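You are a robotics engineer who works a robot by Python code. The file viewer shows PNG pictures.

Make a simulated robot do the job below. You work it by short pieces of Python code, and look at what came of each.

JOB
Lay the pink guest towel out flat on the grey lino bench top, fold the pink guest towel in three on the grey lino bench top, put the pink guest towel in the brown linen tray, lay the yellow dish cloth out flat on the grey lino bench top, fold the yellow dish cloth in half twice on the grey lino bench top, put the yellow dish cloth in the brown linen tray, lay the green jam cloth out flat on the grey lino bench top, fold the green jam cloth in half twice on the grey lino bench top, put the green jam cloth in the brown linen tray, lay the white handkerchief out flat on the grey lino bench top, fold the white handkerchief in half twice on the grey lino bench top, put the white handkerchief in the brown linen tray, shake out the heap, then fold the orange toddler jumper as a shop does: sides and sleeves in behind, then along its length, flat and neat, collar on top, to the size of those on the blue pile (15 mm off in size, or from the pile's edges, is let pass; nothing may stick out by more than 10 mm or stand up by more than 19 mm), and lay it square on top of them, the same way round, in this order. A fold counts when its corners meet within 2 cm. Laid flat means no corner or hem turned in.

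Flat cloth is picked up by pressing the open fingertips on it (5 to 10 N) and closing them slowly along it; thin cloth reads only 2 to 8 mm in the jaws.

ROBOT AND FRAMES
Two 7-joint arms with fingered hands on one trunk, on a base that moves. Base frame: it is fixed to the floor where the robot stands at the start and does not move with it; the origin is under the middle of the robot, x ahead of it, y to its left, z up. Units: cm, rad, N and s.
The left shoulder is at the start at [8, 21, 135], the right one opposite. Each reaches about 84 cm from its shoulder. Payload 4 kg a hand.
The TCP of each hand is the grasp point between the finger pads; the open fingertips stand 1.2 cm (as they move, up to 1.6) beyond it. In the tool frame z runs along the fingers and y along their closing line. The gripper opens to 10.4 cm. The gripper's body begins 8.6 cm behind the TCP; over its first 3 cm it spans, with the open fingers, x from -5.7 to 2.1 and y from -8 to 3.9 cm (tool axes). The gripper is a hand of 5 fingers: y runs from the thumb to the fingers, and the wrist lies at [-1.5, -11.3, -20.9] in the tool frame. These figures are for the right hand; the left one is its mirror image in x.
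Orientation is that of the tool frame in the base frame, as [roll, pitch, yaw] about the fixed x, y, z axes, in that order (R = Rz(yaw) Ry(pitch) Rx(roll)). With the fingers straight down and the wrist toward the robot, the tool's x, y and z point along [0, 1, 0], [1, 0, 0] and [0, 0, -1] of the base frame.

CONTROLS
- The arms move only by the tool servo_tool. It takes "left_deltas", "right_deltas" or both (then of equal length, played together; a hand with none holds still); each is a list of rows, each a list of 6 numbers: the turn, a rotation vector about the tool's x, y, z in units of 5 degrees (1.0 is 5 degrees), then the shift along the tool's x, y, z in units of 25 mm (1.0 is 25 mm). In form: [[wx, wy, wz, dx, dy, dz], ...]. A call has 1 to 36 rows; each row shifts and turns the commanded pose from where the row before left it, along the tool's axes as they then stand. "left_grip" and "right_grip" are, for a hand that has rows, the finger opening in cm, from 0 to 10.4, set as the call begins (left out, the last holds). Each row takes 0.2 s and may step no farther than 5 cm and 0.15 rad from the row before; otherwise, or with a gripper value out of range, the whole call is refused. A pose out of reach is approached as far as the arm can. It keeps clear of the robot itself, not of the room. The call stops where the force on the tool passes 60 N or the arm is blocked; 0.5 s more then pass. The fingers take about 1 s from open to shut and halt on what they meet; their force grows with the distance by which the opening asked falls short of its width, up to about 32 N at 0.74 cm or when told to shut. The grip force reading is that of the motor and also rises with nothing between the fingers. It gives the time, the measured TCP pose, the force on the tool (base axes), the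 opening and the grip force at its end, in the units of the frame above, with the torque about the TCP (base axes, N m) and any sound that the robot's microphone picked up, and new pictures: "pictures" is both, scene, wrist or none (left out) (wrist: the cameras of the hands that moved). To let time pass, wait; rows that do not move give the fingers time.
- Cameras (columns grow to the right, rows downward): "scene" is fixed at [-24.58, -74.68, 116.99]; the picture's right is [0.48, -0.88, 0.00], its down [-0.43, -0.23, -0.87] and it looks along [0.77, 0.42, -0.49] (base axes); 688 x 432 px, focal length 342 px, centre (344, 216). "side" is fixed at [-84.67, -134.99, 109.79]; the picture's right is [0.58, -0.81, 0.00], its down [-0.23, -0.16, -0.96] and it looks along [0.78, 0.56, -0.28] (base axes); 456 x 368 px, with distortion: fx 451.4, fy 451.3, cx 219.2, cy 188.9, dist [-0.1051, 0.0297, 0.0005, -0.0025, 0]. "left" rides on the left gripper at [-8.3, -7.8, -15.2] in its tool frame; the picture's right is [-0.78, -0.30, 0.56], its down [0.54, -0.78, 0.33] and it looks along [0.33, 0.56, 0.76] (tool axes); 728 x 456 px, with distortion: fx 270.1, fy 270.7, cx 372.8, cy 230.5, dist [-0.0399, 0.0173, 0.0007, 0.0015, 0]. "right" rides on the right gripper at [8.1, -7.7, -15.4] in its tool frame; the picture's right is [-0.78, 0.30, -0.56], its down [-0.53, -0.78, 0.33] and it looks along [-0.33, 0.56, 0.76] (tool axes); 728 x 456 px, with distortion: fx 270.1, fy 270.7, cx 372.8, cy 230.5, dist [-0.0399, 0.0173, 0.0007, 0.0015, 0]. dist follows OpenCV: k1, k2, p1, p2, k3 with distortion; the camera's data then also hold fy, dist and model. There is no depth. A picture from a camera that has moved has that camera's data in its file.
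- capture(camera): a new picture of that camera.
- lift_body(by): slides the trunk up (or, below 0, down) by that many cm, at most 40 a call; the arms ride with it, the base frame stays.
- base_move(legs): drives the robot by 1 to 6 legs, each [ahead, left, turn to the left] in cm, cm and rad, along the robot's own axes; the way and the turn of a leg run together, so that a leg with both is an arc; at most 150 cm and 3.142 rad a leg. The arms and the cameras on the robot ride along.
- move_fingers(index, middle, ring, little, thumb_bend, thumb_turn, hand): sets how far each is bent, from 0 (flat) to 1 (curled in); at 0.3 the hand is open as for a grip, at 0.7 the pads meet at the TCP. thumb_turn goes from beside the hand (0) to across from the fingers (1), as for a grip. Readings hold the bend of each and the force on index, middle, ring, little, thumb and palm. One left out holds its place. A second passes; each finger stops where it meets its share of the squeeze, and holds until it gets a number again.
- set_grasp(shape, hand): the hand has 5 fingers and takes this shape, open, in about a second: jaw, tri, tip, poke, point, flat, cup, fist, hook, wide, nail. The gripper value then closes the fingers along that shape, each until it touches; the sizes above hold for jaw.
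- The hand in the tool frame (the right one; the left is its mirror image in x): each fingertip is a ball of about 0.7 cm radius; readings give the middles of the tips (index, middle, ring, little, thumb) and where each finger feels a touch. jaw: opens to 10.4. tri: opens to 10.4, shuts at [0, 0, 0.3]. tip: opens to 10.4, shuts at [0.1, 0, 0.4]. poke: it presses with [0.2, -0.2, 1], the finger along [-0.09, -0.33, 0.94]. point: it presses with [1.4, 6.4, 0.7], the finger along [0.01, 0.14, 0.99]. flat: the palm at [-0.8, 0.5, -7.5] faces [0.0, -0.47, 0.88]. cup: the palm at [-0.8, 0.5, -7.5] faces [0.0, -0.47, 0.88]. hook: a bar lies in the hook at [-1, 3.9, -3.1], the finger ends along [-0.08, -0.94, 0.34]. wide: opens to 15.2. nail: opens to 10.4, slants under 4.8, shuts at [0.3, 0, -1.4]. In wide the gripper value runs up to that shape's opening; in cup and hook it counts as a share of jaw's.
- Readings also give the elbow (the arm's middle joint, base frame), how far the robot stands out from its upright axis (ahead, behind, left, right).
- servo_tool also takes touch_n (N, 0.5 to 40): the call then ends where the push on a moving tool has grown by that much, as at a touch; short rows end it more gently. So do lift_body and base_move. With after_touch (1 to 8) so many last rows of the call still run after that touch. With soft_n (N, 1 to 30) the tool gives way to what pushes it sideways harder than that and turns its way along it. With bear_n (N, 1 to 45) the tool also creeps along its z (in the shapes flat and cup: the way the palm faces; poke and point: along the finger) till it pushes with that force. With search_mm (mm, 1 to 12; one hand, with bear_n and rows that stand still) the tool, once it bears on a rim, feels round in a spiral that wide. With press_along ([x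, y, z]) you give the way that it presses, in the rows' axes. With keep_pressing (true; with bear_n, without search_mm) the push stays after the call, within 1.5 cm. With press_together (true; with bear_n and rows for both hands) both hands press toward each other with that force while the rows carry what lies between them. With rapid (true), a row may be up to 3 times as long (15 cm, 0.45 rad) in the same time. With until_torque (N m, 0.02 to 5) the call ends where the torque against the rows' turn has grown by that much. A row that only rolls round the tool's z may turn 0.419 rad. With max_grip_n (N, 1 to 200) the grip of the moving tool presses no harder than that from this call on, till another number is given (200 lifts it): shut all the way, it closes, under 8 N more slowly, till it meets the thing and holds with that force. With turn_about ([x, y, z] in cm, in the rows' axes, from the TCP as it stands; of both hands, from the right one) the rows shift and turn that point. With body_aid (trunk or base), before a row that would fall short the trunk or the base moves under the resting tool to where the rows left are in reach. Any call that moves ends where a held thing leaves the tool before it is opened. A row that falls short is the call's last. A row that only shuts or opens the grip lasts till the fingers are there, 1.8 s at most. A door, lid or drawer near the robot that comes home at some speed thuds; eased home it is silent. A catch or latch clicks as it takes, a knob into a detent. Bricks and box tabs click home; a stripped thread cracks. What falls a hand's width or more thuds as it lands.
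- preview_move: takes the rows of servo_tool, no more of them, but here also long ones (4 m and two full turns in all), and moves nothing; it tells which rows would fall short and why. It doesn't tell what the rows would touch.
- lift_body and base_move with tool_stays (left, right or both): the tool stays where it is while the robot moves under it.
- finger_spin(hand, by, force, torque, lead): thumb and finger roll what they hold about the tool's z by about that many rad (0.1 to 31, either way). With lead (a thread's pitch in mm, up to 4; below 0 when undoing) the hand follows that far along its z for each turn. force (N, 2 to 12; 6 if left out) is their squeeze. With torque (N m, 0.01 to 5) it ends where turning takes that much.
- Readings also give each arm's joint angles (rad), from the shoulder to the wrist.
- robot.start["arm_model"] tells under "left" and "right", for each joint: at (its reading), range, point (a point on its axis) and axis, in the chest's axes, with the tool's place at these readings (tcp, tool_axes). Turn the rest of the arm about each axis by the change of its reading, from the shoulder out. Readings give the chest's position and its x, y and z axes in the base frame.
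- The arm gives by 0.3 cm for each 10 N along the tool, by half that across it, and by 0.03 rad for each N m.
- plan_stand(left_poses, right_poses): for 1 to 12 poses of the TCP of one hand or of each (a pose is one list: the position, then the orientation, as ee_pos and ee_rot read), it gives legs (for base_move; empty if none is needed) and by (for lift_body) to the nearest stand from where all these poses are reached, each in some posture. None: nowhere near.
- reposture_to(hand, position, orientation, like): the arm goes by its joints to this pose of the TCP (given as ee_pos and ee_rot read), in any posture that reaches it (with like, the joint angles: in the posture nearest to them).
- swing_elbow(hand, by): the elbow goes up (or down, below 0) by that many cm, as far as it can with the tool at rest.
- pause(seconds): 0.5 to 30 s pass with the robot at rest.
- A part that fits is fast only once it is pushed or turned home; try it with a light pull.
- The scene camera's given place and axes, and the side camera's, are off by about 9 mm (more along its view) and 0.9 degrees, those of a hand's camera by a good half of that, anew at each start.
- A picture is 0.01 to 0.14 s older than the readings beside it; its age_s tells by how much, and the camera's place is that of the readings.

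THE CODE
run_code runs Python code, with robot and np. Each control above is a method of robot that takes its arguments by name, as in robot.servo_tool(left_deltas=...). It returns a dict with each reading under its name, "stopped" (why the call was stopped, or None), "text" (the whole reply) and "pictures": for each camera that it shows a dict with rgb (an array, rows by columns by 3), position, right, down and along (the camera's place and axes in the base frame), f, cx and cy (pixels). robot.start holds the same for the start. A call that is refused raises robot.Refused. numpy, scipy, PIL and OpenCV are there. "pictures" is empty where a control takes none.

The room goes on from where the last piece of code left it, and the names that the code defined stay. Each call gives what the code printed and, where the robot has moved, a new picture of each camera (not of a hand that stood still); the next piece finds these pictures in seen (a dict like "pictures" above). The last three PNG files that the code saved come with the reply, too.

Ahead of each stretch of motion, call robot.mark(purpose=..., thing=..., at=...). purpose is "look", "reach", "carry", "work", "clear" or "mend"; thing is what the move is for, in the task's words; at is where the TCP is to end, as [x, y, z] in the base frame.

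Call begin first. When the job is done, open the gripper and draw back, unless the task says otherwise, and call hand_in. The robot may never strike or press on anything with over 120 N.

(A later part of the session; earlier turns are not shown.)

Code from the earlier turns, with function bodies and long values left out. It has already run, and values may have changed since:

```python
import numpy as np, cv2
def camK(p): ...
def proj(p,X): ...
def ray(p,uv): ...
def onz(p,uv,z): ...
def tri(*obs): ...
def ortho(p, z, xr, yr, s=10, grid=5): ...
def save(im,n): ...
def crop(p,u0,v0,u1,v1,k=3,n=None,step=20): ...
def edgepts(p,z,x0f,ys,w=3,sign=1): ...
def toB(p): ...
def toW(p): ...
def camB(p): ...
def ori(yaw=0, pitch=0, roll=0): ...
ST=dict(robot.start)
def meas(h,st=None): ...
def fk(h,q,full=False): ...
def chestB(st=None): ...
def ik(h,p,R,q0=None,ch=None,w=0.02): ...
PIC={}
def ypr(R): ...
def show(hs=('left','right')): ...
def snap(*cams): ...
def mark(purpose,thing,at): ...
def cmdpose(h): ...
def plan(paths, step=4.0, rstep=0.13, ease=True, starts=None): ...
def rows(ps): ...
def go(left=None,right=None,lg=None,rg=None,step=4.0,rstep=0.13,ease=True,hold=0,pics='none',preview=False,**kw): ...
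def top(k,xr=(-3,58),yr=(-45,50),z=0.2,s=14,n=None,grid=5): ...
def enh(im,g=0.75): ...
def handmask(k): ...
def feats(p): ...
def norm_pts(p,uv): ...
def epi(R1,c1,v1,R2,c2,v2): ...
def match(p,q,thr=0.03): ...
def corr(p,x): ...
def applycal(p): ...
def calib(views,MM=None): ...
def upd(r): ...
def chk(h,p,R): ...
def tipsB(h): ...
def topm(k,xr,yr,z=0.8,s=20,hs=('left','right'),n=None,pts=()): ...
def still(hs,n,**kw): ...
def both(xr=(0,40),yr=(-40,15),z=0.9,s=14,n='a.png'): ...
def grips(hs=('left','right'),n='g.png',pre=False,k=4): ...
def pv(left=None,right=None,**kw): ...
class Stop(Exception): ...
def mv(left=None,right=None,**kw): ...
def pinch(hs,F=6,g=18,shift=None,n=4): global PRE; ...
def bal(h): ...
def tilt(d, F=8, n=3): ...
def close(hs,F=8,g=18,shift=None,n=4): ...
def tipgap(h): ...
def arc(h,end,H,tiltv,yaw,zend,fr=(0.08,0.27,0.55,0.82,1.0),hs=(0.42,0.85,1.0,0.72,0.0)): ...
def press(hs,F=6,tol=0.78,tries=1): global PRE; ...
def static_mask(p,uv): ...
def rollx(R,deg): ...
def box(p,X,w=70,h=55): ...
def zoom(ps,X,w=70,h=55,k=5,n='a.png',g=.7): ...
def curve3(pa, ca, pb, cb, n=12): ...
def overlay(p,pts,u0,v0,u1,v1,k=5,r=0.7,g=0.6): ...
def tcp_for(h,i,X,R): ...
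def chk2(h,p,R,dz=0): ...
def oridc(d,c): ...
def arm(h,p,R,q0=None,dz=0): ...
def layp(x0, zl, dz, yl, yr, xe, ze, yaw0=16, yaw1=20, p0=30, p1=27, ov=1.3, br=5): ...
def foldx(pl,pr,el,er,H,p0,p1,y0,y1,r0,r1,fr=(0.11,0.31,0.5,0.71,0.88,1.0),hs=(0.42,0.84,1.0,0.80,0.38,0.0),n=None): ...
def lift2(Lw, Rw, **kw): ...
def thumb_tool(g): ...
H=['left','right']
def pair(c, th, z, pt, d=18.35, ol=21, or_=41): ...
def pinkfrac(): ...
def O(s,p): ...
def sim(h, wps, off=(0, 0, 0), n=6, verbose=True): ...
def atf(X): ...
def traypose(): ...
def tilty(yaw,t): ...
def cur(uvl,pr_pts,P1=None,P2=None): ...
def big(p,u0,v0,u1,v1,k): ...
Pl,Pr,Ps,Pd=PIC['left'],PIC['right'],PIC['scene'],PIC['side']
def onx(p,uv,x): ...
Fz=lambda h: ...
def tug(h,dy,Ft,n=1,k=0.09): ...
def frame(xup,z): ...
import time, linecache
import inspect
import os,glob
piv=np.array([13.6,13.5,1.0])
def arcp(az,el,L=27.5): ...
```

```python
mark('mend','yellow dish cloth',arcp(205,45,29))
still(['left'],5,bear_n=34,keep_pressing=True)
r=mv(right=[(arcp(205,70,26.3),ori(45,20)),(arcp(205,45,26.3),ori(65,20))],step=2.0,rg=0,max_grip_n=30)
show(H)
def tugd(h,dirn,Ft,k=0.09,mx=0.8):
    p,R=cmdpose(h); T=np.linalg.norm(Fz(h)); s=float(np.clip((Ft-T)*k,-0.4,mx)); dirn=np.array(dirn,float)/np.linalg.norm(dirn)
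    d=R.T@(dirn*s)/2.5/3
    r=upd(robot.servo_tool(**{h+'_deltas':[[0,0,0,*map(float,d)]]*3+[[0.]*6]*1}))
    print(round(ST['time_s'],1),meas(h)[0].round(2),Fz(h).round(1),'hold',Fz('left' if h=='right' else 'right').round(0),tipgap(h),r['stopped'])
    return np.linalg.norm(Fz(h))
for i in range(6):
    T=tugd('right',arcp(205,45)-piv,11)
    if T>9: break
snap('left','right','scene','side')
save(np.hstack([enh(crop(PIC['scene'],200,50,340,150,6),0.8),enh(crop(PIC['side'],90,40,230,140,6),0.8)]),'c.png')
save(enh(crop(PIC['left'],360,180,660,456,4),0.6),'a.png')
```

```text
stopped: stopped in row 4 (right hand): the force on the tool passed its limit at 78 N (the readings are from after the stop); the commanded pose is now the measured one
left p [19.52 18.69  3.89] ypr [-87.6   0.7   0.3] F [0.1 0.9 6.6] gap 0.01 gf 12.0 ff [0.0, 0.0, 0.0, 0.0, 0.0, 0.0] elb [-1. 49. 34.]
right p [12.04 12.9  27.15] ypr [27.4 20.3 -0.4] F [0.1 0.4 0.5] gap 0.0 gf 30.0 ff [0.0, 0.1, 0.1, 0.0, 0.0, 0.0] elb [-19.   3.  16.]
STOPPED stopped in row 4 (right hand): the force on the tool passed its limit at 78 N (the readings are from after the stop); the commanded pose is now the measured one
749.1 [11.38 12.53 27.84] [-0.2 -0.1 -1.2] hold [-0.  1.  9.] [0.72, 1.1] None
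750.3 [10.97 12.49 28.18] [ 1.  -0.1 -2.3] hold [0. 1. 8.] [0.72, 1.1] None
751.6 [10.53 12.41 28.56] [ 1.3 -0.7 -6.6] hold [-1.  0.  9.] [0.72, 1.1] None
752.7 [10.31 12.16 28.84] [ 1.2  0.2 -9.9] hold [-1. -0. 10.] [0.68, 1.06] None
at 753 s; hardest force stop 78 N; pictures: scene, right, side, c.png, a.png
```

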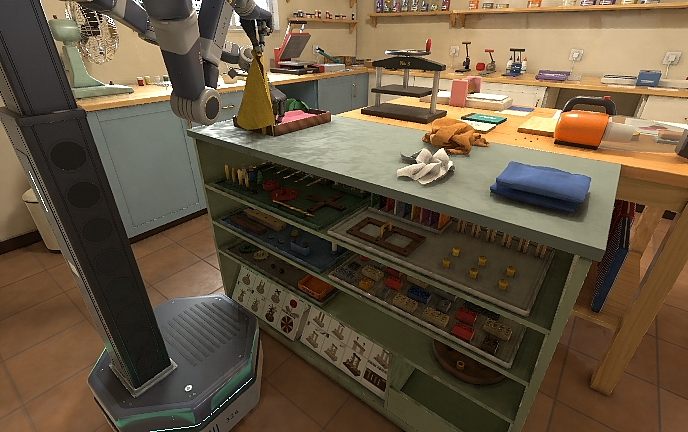

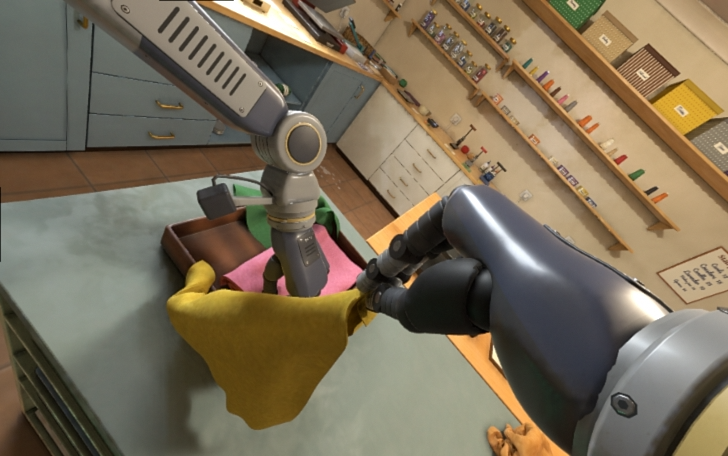

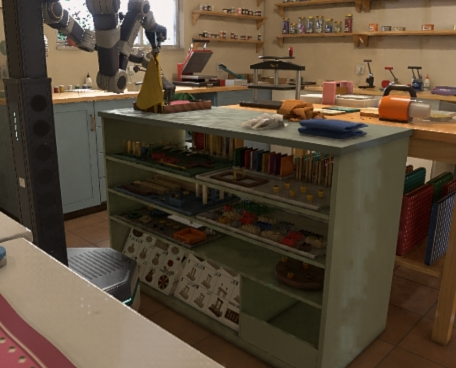

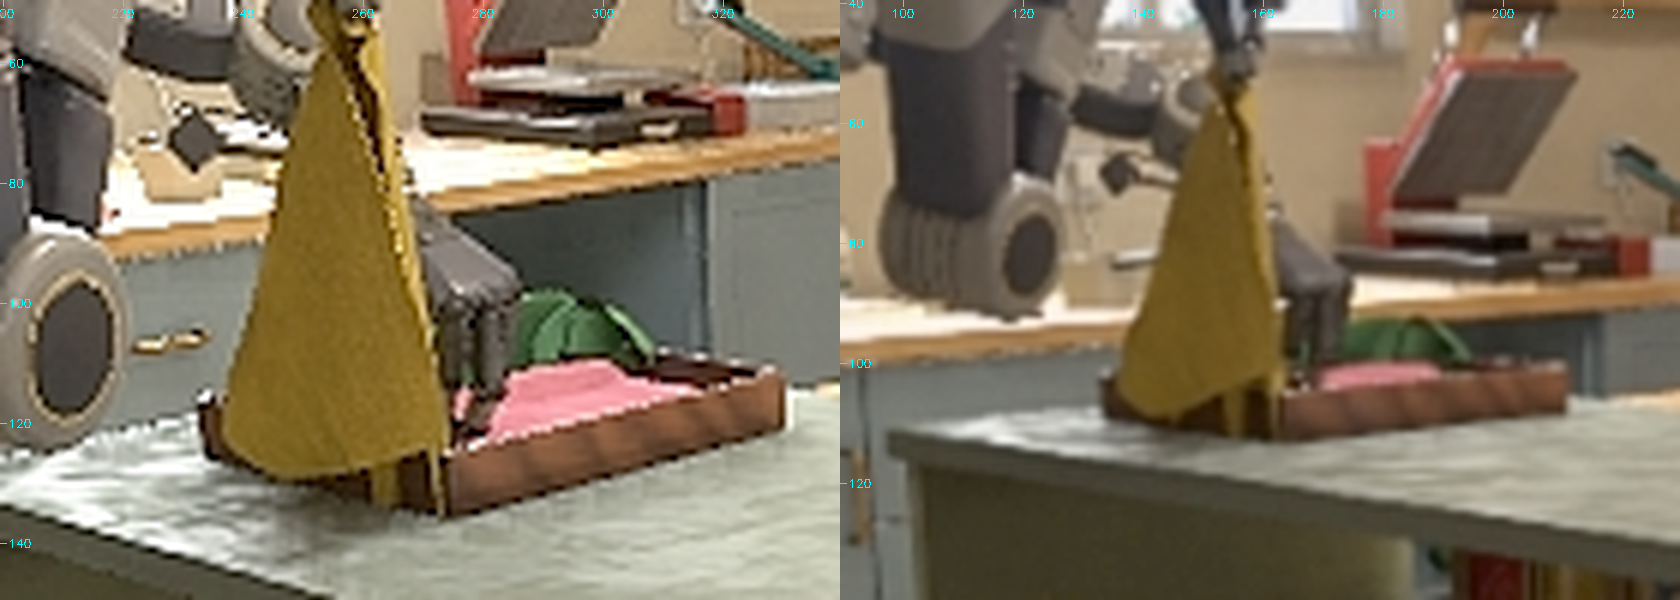

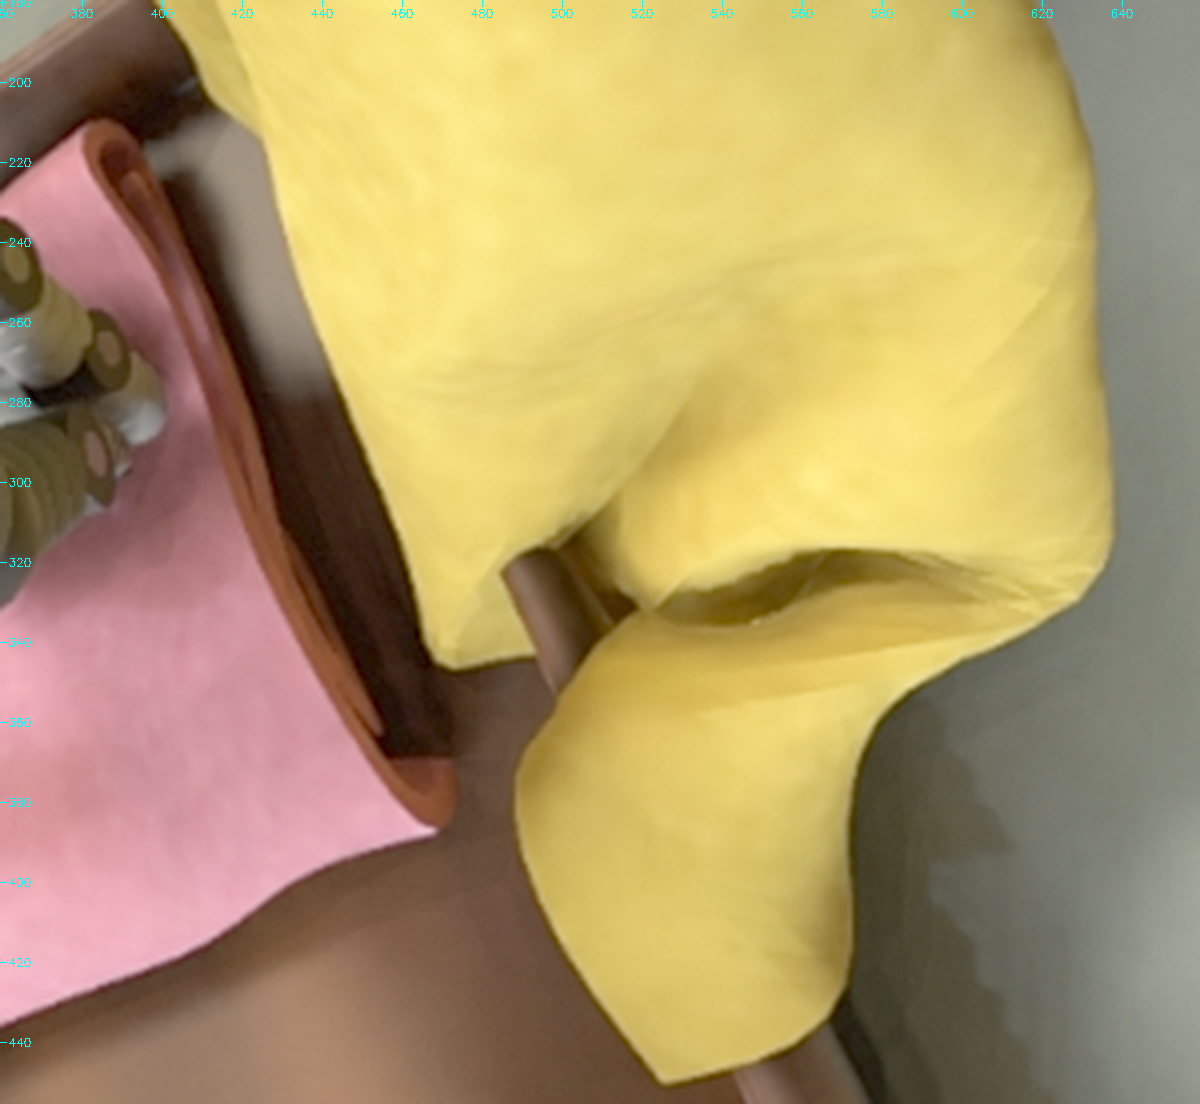

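```python
print(r['text']); print(chestB()); show(H)
```

```text
time_s: 747.0
left_ee_pos: [72.56, 8.46, 88.89]
left_ee_rot: [3.129, -0.006, -0.1]
left_wrist_force: [0.2, 0.9, 6.6]
left_moment: [0.0, -0.03, 0.01]
left_finger_gap: 0.01
left_grasp_force: 12.0
left_shape: tri
left_bend: [0.7, 0.72, 1.0, 1.0, 0.71, 1.0]
left_finger forces: [0.0, 0.0, 0.0, 0.0, 0.0, 0.0]
left_fingertips: [[-0.88, 0.1, 0.44], [0.99, -0.04, 0.2], [2.5, -0.45, -6.53], [3.66, -0.62, -7.14], [0.11, -0.16, 0.22]]
left_joint angles: [0.4, 1.187, -1.726, 0.986, 1.967, -0.883, -1.199]
left_elbow: [56.39, 41.44, 118.65]
right_ee_pos: [64.33, 3.8, 112.15]
right_ee_rot: [2.787, 0.006, 1.905]
right_wrist_force: [0.2, 0.4, 0.5]
right_moment: [0.02, 0.0, -0.02]
right_finger_gap: 0.0
right_grasp_force: 30.0
right_shape: tri
right_bend: [0.71, 0.71, 1.0, 1.0, 0.7, 1.0]
right_finger forces: [0.0, 0.1, 0.1, 0.0, 0.0, 0.0]
right_fingertips: [[0.9, -0.01, 0.35], [-0.86, 0.37, 0.52], [-2.5, -0.55, -6.5], [-3.61, -0.59, -7.0], [-0.37, -0.73, 0.39]]
right_joint angles: [-0.785, 0.44, 0.468, 2.175, -0.009, -1.583, -0.23]
right_elbow: [32.72, -1.4, 101.48]
right joints allow a turn about the tool's z of: [3.84, -3.84]
trunk travel left (down, up): [-67.4, 16.6]
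robot x, y, heading: [19.36, 13.15, -0.145]
stands out: [59.8, 27.0, 40.1, 30.1]
chest position: [19.22, 13.03, 129.99]
chest axes: [[0.9898, -0.1426, -0.0004], [0.1426, 0.9898, -0.0003], [0.0005, 0.0002, 1.0]]
stops so far: 1, the hardest at 78 N
stopped in row 4 (right hand): the force on the tool passed its limit at 78 N (the readings are from after the stop); the commanded pose is now the measured one
(array([-33.68088168,  15.74537446,  44.99      ]), array([[ 1.00000507,  0.000386  ,  0.0012868 ],
       [-0.000386  ,  1.00000507,  0.00018475],
       [-0.0013    , -0.0002    ,  1.        ]]))
left p [19.66 18.61  3.85] ypr [-87.4   0.9   0.2] F [-1.  -0.1  9.6] gap 0.01 gf 12.1 ff [0.1, 0.0, 0.0, 0.1, 0.0, 0.0] elb [-1. 49. 34.]
right p [10.31 12.16 28.84] ypr [27.4 20.2 -0.1] F [ 1.2  0.2 -9.9] gap 0.0 gf 30.2 ff [0.1, 0.0, 0.0, 0.0, 0.0, 0.1] elb [-18.   4.  17.]
at 753 s; pictures: none, as the robot has not moved
```

```python
go(right=[(arcp(200,80,26.6),ori(28,20))],step=0.6)
still(['left'],5,bear_n=25,keep_pressing=True)
show(H)
for el,yw in((68,38),(56,50),(45,60)):
    r=mv(right=[(arcp(205,el,26.6),ori(yw,20))],step=0.8,ease=False,touch_n=10)
    print(el,meas('right')[0].round(1),Fz('right').round(1),Fz('left').round(1),chestB()[0].round(2),ST['right_joint angles'])
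    if r['stopped']: break
show(H)
```

```text
left p [19.68 18.62  3.6 ] ypr [-87.3   1.1   0.3] F [-0.9  1.1 24.7] gap 0.01 gf 11.1 ff [0.0, 0.0, 0.1, 0.0, 0.0, 0.0] elb [-1. 49. 34.]
right p [ 9.05 11.99 27.2 ] ypr [27.8 20.3 -0.2] F [-0.6 -0.4 -1. ] gap 0.0 gf 30.5 ff [0.0, 0.0, 0.0, 0.0, 0.1, 0.0] elb [-20.   2.  16.]
stopped: stopped in row 7 (right hand): the force on the tool changed by as much as was asked; the commanded pose now lies on the row's line, as far along as the tool got
68 [ 5.4  9.9 26.2] [ 0.2  0.3 -0.8] [-0.4  1.1 23.3] [-34.03  15.59  45.04] [-0.709, 0.248, 0.555, 2.381, 0.309, -1.684, -0.342]
left p [19.62 18.54  3.5 ] ypr [-87.3   1.1   0.3] F [-0.4  1.1 23.3] gap 0.01 gf 11.8 ff [0.1, 0.0, 0.1, 0.1, 0.1, 0.0] elb [-1. 49. 34.]
right p [ 5.42  9.93 26.22] ypr [36.4 19.9 -0.1] F [ 0.2  0.3 -0.8] gap 0.0 gf 29.7 ff [0.0, 0.1, 0.1, 0.1, 0.0, 0.0] elb [-22.  -1.  15.]
STOPPED stopped in row 7 (right hand): the force on the tool changed by as much as was asked; the commanded pose now lies on the row's line, as far along as the tool got
at 759 s; pictures: scene, right, side
```

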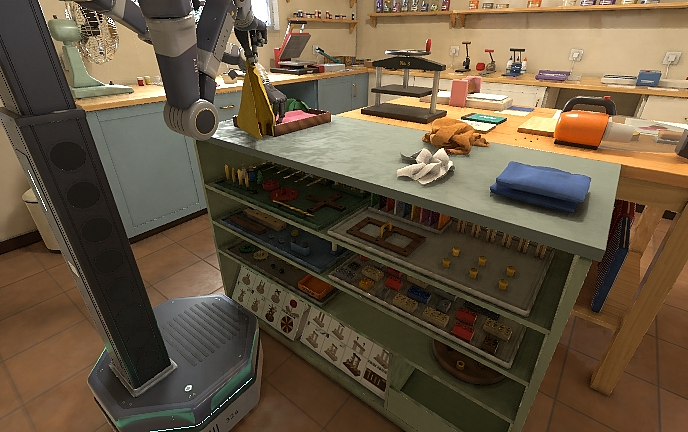

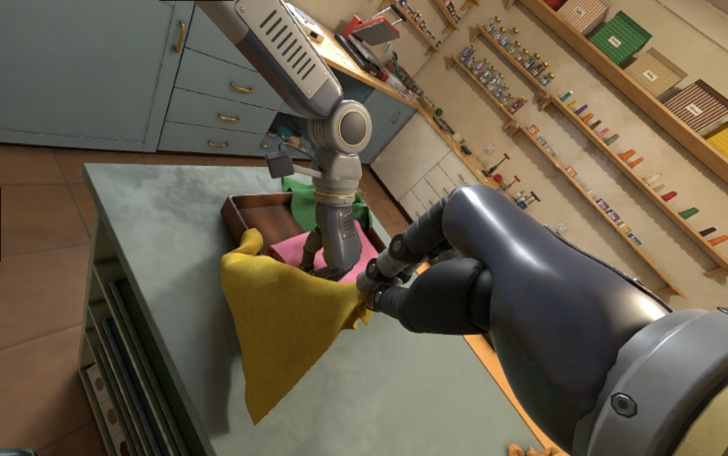

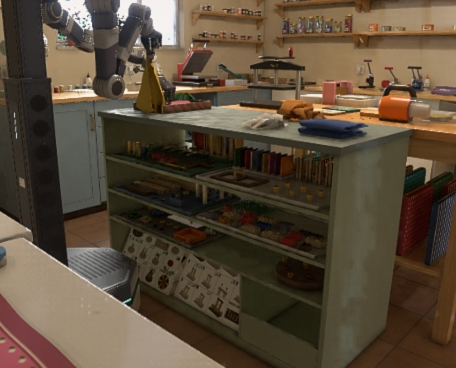

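```python
r=mv(right=[(arcp(205,56,26.6),ori(50,20)),(arcp(205,45,26.6),ori(60,20))],step=0.8,ease=False,touch_n=12,rg=0,max_grip_n=16)
print(meas('right')[0].round(1),Fz('right').round(1),Fz('left').round(1),chestB()[0].round(2),ST['right_joint angles'])
if not r['stopped']:
    for i in range(6):
        T=tugd('right',arcp(205,45)-piv,9)
        if T>7.5: break
snap('left','right','scene','side')
save(np.hstack([enh(crop(PIC['scene'],200,50,340,150,6),0.8),enh(crop(PIC['side'],90,40,230,140,6),0.8)]),'c.png')
save(enh(crop(PIC['left'],360,150,700,456,4),0.6),'a.png')
```

```text
[-3.2  5.5 19.4] [ 3.7  1.  -2.2] [-1.4 -0.  23.4] [-33.93  15.71  44.99] [-0.483, -0.222, 0.749, 2.37, 1.087, -1.642, -0.853]
765.9 [-3.39  5.36 19.65] [ 5.8  2.8 -3.9] hold [-2. -1. 24.] [0.47, 0.41] None
at 766 s; pictures: scene, right, side, c.png, a.png
```

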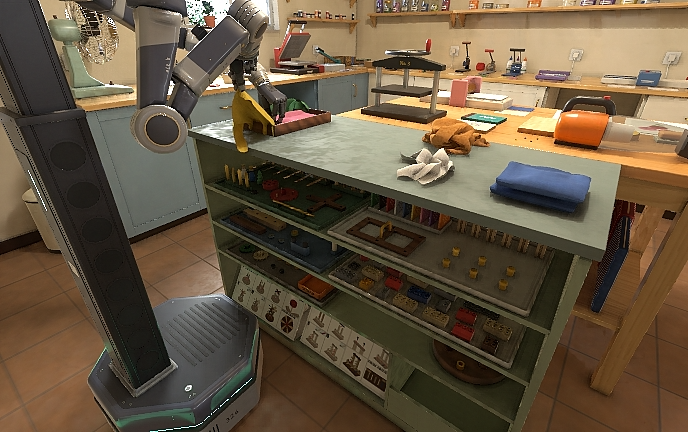

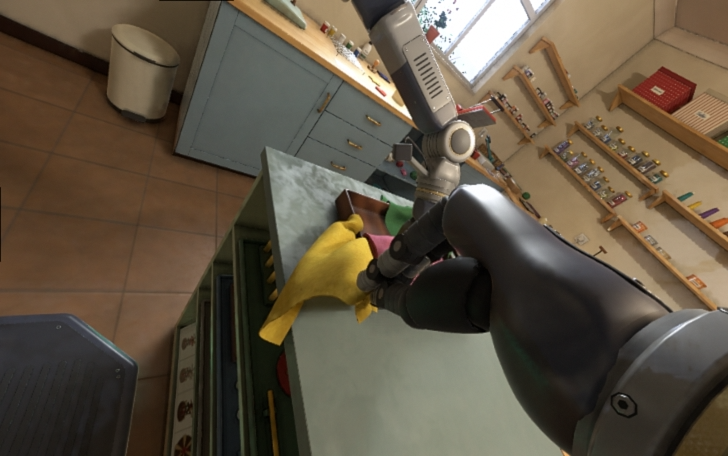

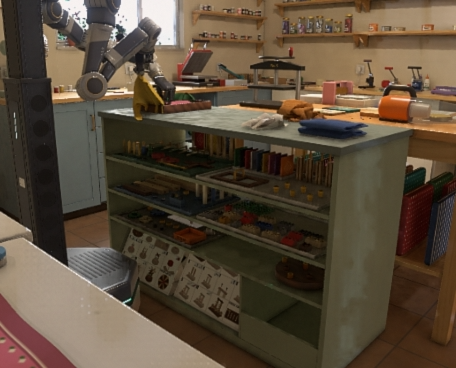

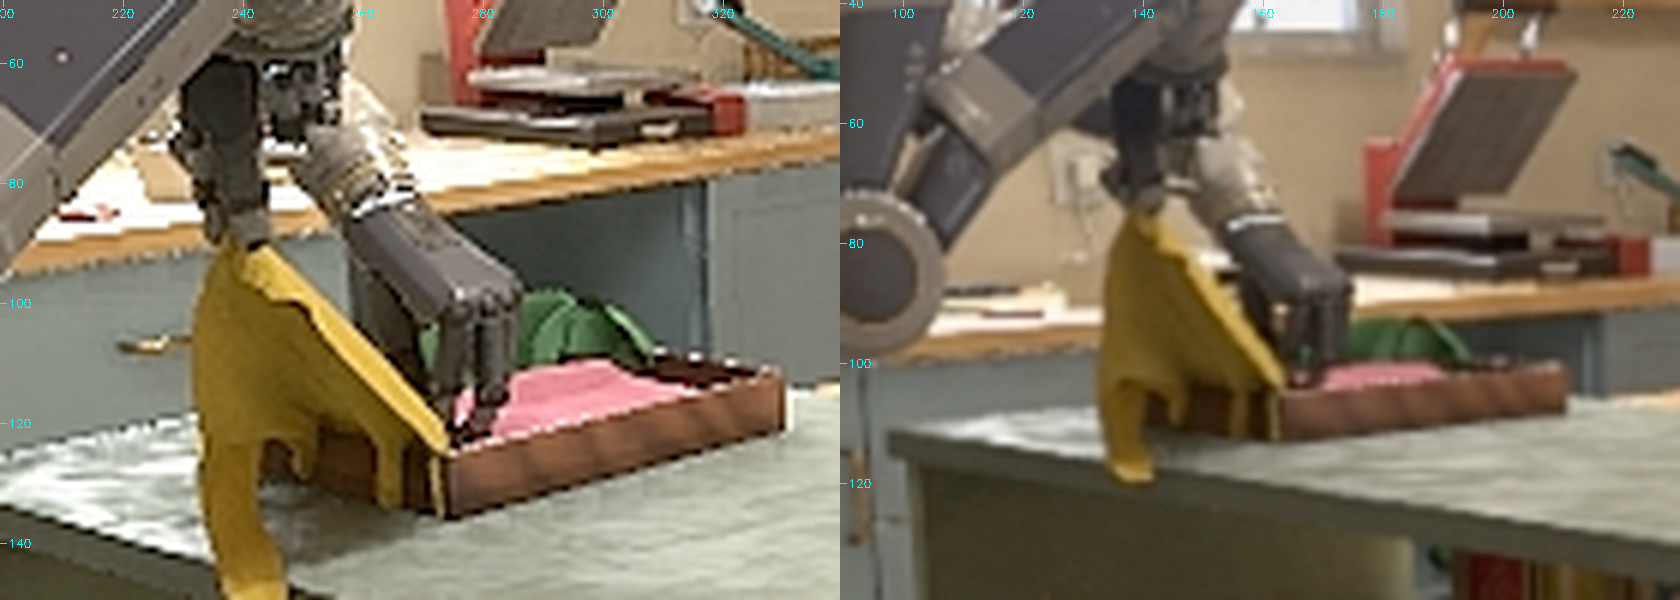

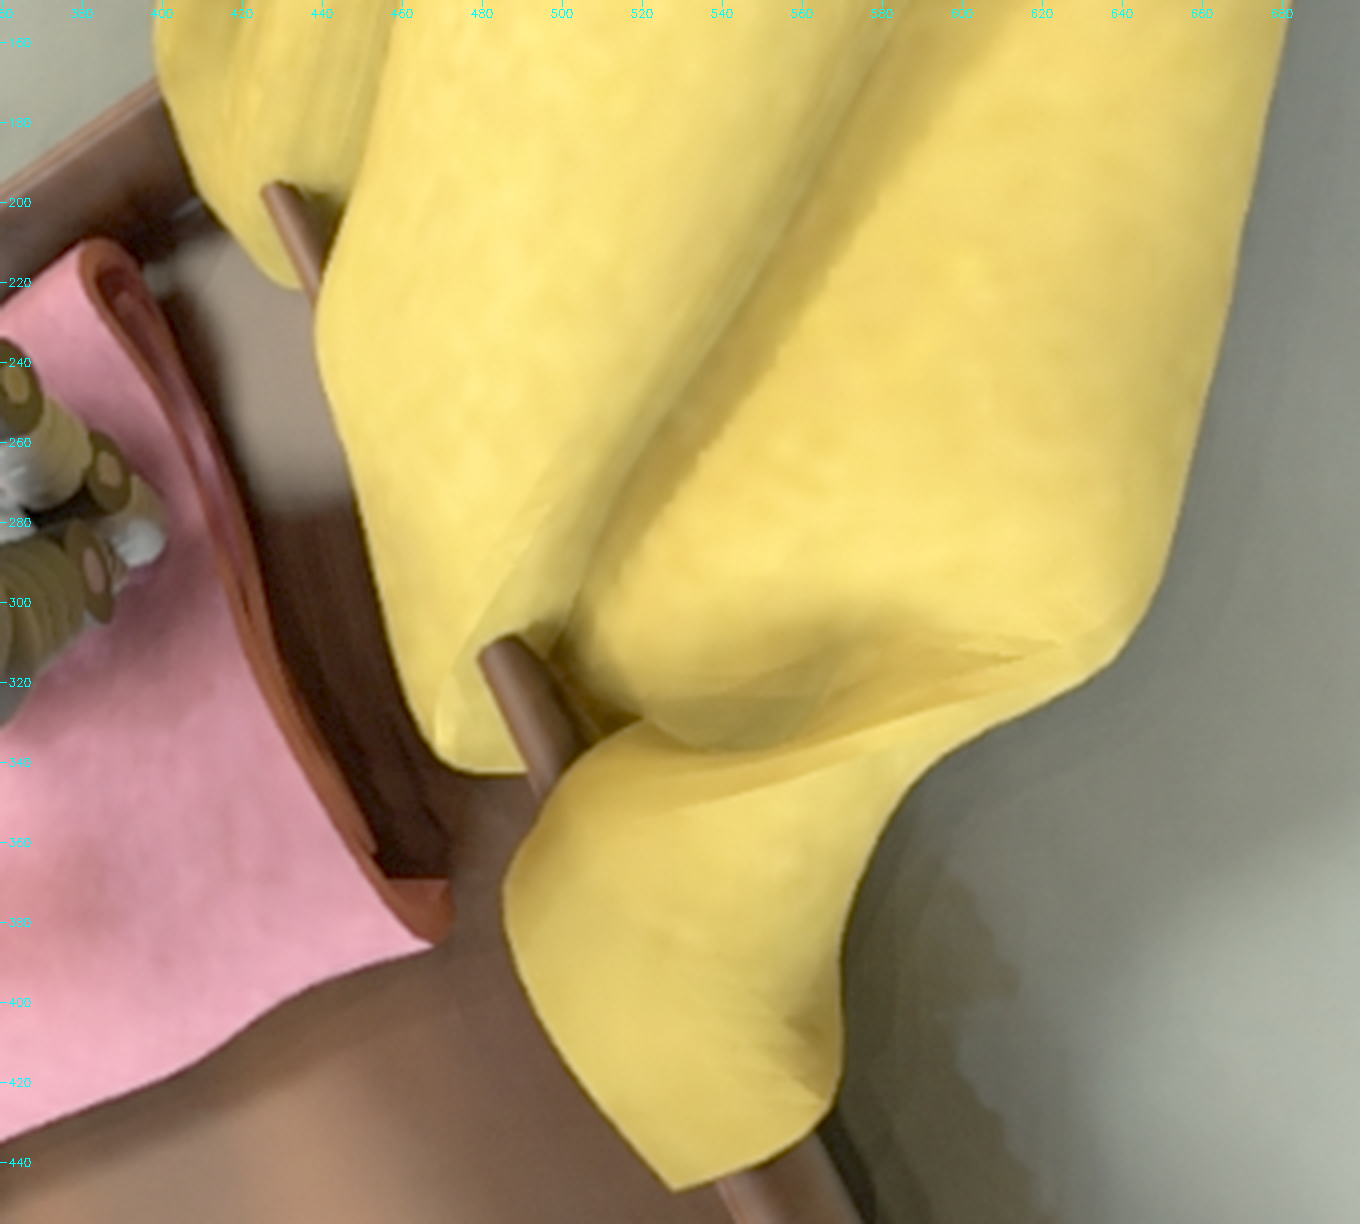

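```python
mark('mend','yellow dish cloth',[7,18,4])
robot.servo_tool  # no motion
pl,Rl=meas('left')
Lw=[(pl+[0,1,6.5],ori(-88,0)),([17,33,14],ori(-88,0)),([7,39,12],tilty(-90,15)),([3,35,7],tilty(-90,38)),([3,28,5],tilty(-90,48))]
Rw=[([0,7,21],ori(55,20)),([6,10,24.5],ori(42,20)),([13,13,26.5],ori(28,20)),([20,14,26],ori(22,20)),([25,14,24.5],ori(22,20))]
r=mv(left=Lw,right=Rw,step=3,lg=4,max_grip_n=14)
show(H); snap('left','right','scene','side')
save(np.hstack([enh(crop(PIC['scene'],200,50,340,150,6),0.8),enh(crop(PIC['side'],90,40,230,140,6),0.8)]),'c.png')
save(enh(crop(PIC['left'],220,120,460,440,4),0.55),'a.png')
```

```text
!! left off by 0.63 | []
left p [ 2.76 28.32  4.52] ypr [-90.   -0.8  47.7] F [-0.2  0.2  0.4] gap 4.05 gf 0.1 ff [0.1, 0.0, 0.0, 0.0, 0.1, 0.0] elb [-34.  59.  26.]
right p [25.04 14.02 24.49] ypr [21.8 20.   0.2] F [-1.   0.1 -1.1] gap 0.0 gf 14.4 ff [0.0, 0.1, 0.0, 0.0, 0.0, 0.1] elb [-13.   5.  20.]
at 770 s; pictures: scene, right, left, side, c.png, a.png
```

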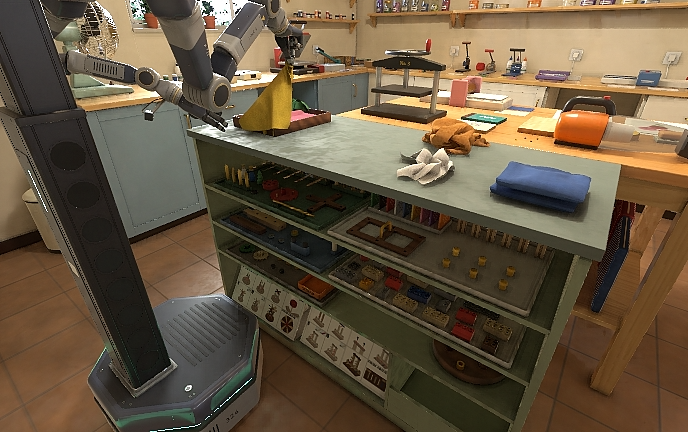

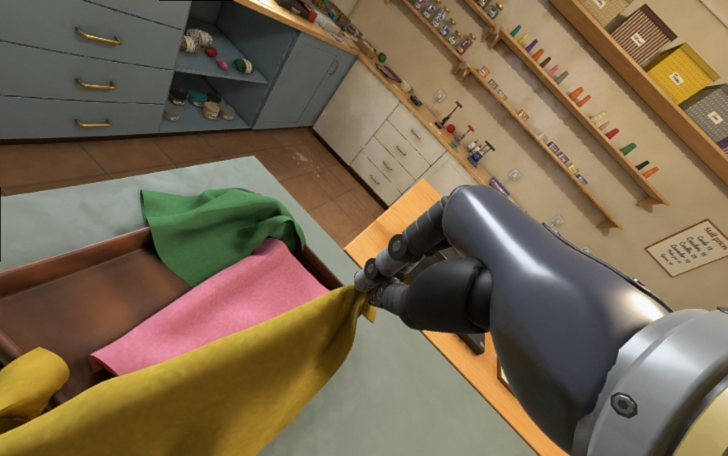

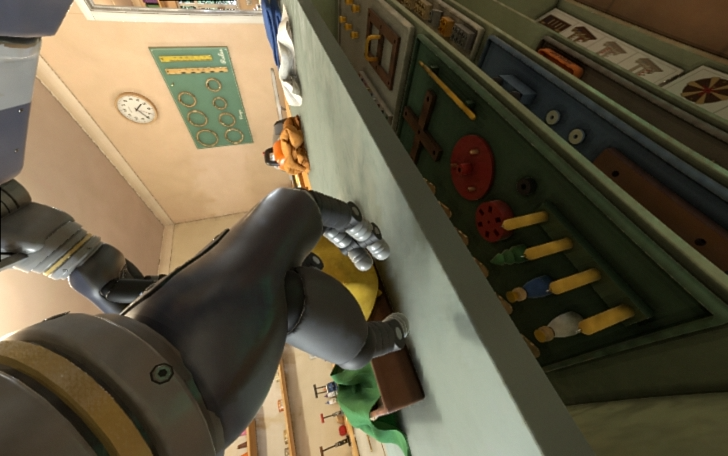

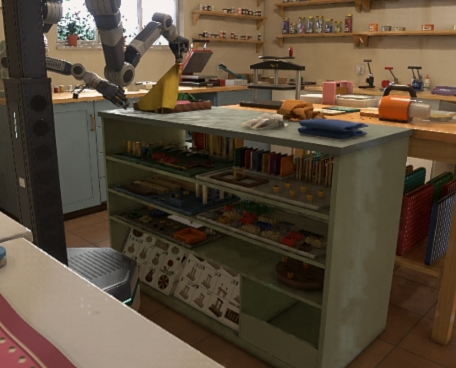

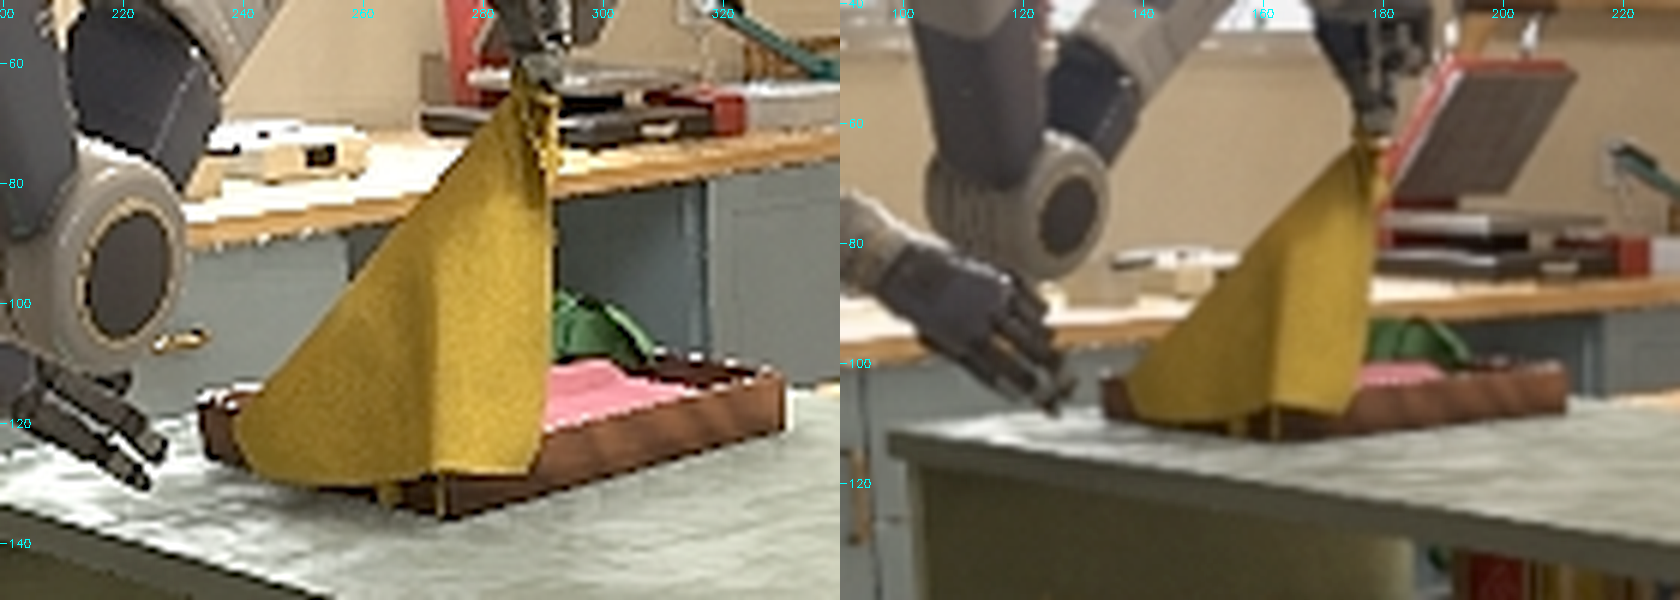

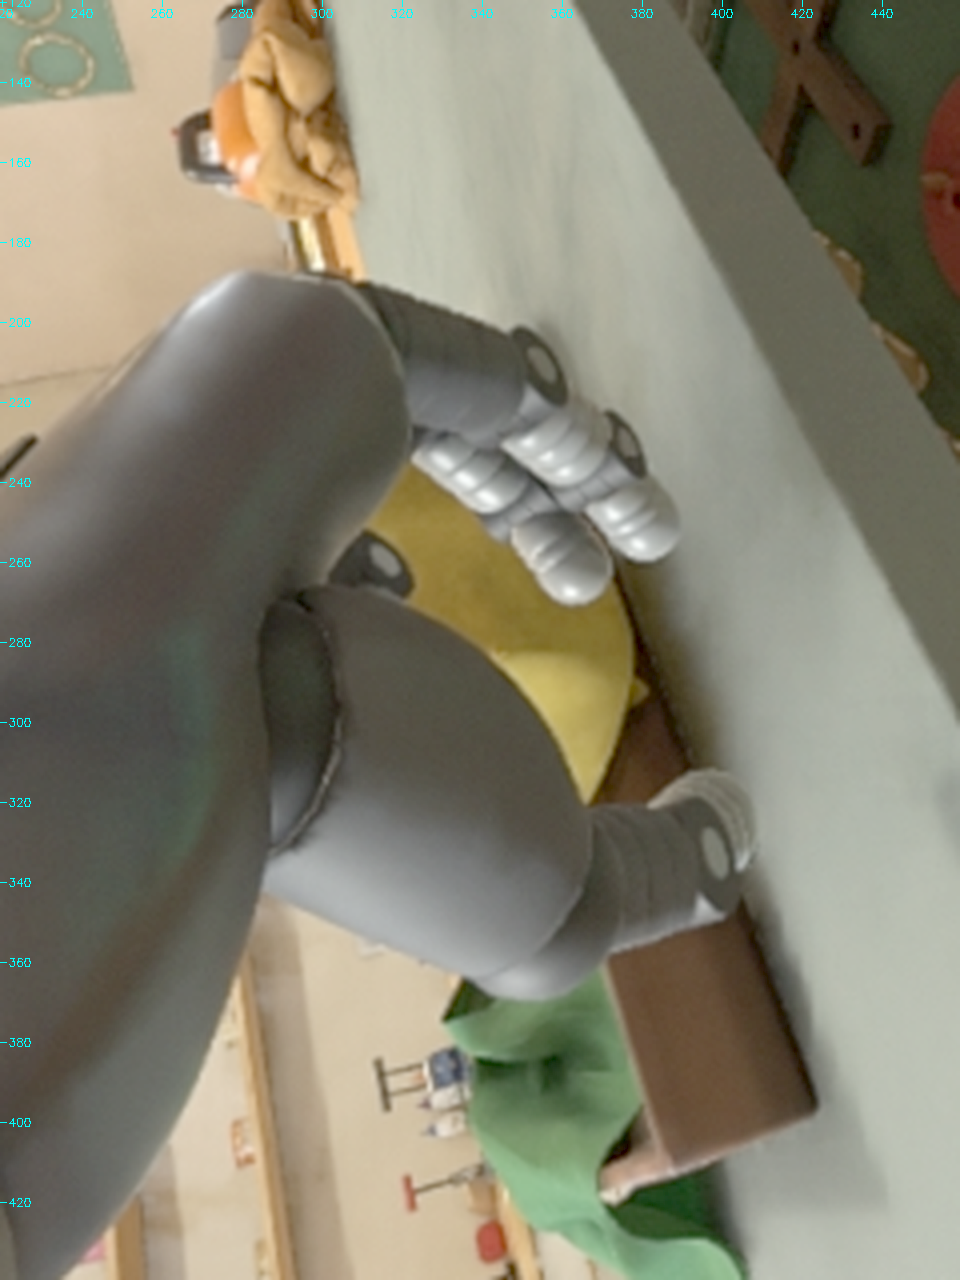

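```python
mark('mend','yellow dish cloth',[6,14,26.3])
Lw=[([0,32,7],tilty(-85,45)),([-4,31,9],tilty(-75,42))]
Rw=[([14,14,27],ori(15,20)),([6,14,26.3],ori(5,20))]
sim('right',Rw,verbose=False)
r=mv(left=Lw,right=Rw,step=3,hold=2)
show(H); snap('left','right','scene','side')
save(np.hstack([enh(crop(PIC['scene'],200,50,340,150,6),0.8),enh(crop(PIC['side'],90,40,230,140,6),0.8)]),'c.png')
```

```text
right (0, 0, 0) worst 0.0 margin 0.30
PREVIEW: left hand would fall short: row 6, 7, 8 (row 6: joint 1, 3 at its end (1 is at the shoulder); short by 1.8 cm and 0.07 rad; another posture of the arm reaches the last pose; with body_aid the robot looks for a place from which the rows are in reach)
Traceback (most recent call last):
  File "code247", line 6, in <module>
    r=mv(left=Lw,right=Rw,step=3,hold=2)
  File "code25", line 13, in mv
    if not pv(left,right,**kw): raise Stop('out of reach')
                                ^^^^^^^^^^^^^^^^^^^^^^^^^^
Stop: out of reach
at 770 s; pictures: scene, side
```

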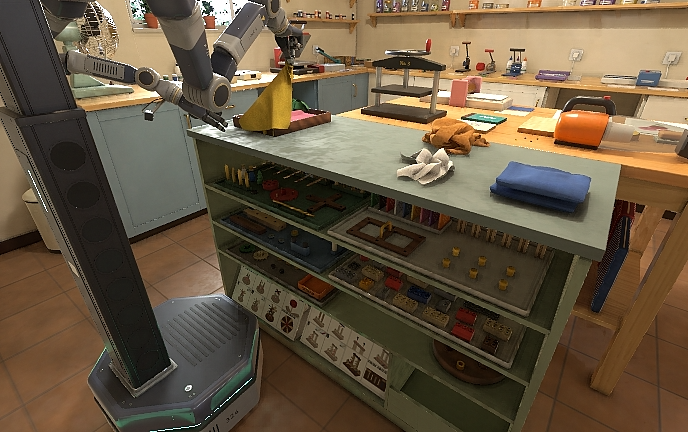

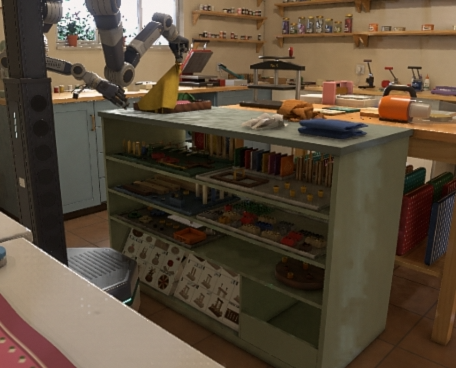

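```python
Lw=[([3,31,7],tilty(-88,30)),([4,31,10],tilty(-85,12))]
Rw=[([14,14,27],ori(15,20)),([6,14,26.3],ori(8,20))]
sim('left',Lw)
r=mv(left=Lw,right=Rw,step=3,hold=2)
show(H); snap('left','right','scene','side')
save(np.hstack([enh(crop(PIC['scene'],200,50,340,150,6),0.8),enh(crop(PIC['side'],90,40,230,140,6),0.8)]),'c.png')
```

```text
left [ 3. 31.  7.] err 0.0 elb [-29.  62.  29.] q [ 1.63  0.98 -2.17  2.05  1.12 -0.65 -1.23]
   left [ 4. 31. 10.] err 0.0 elb [-22.  63.  31.] q [ 1.34  1.06 -1.85  1.96  1.4  -0.95 -0.99]
left (0, 0, 0) worst 0.0 margin 0.05
left p [ 4.2  31.1   9.98] ypr [-85.3   1.2  12.1] F [0.5 0.4 0. ] gap 4.05 gf 0.0 ff [0.1, 0.0, 0.1, 0.1, 0.0, 0.0] elb [-20.  64.  34.]
right p [ 6.09 14.07 26.47] ypr [ 8.3 20.4 -0.2] F [-0.1  0.2 -0.4] gap 0.0 gf 13.8 ff [0.1, 0.0, 0.0, 0.0, 0.0, 0.0] elb [-23.   1.  16.]
at 774 s; pictures: scene, right, left, side, c.png
```

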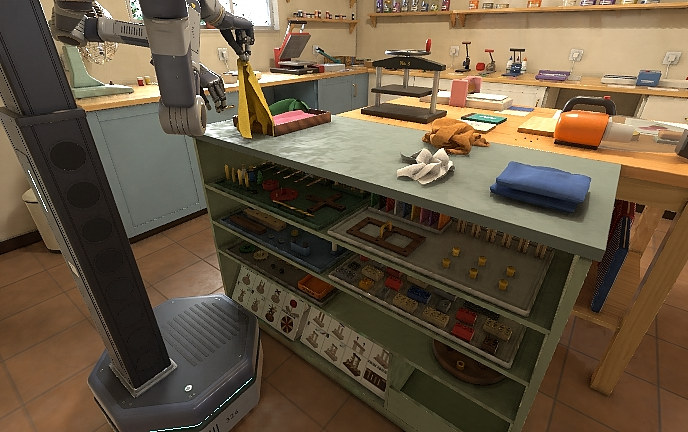

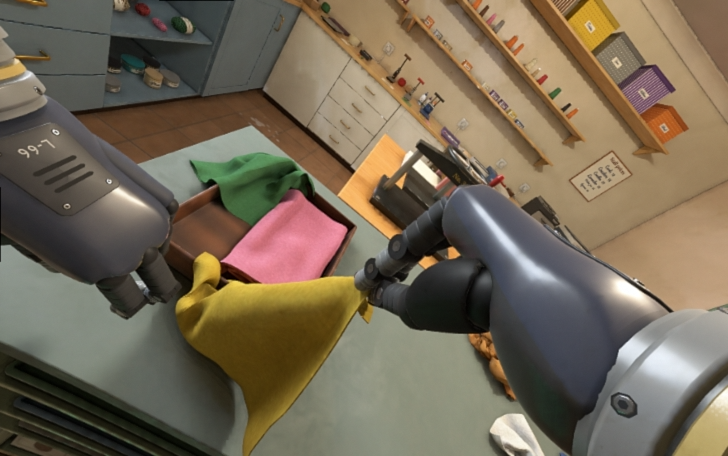

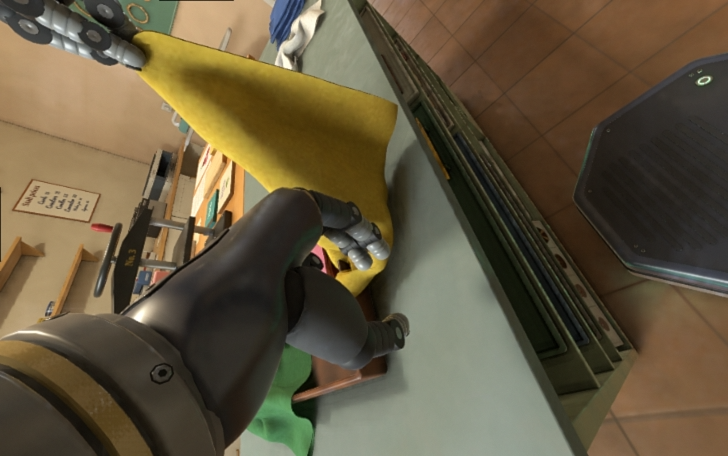

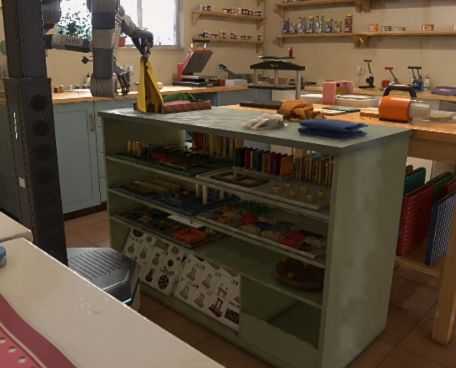

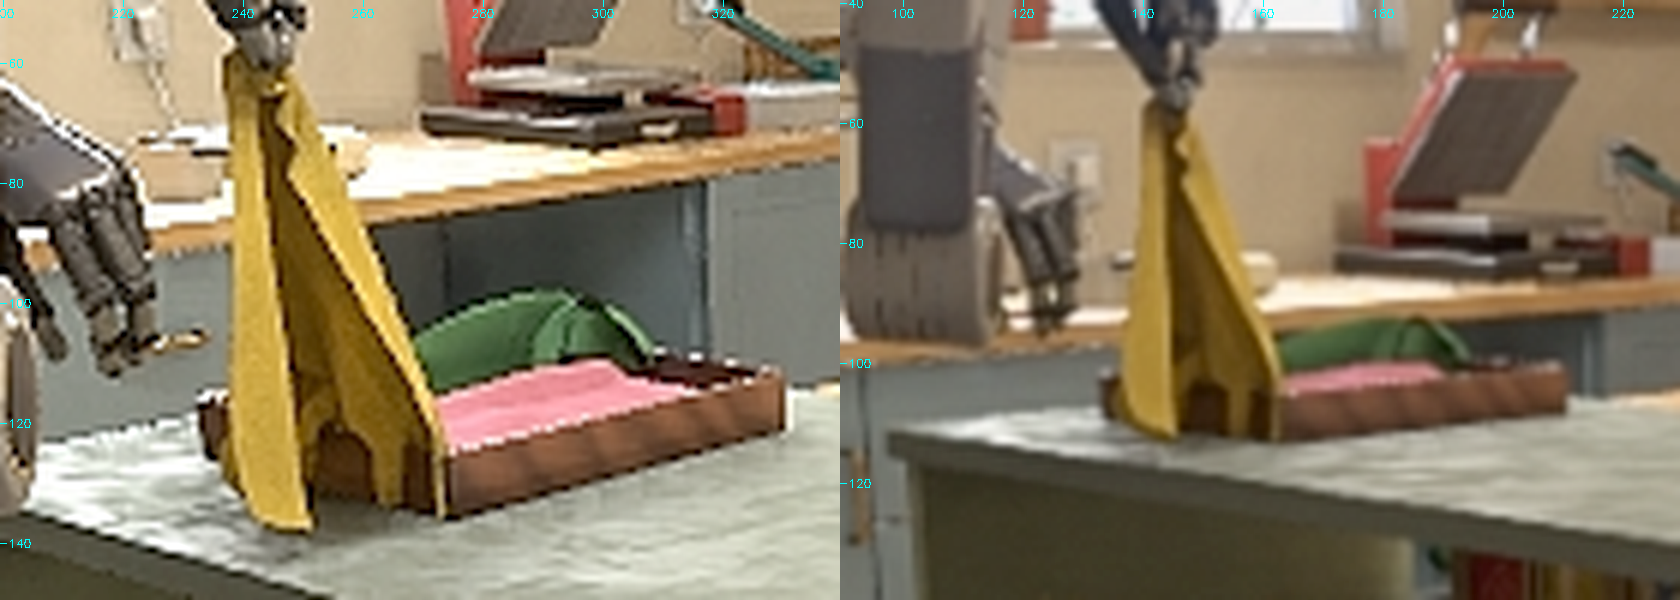

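```python
Pl,Pr,Ps,Pd=PIC['left'],PIC['right'],PIC['scene'],PIC['side']
print('B',tri((Pl,(397.5,105)),(Ps,(251.7,137.8))),tri((Pl,(397.5,105)),(Pr,(243,459))))
save(enh(crop(Pl,280,50,440,320,5),0.7),'a.png')
save(enh(crop(Pr,160,240,390,456,5),0.7),'b.png')
```

```text
B (array([0.16488963, 7.66849344, 2.38926262]), [0.43, 0.43]) (array([-0.6787203 , 11.07159822,  4.4774383 ]), [0.27, 0.27])
at 774 s; pictures: a.png, b.png
```

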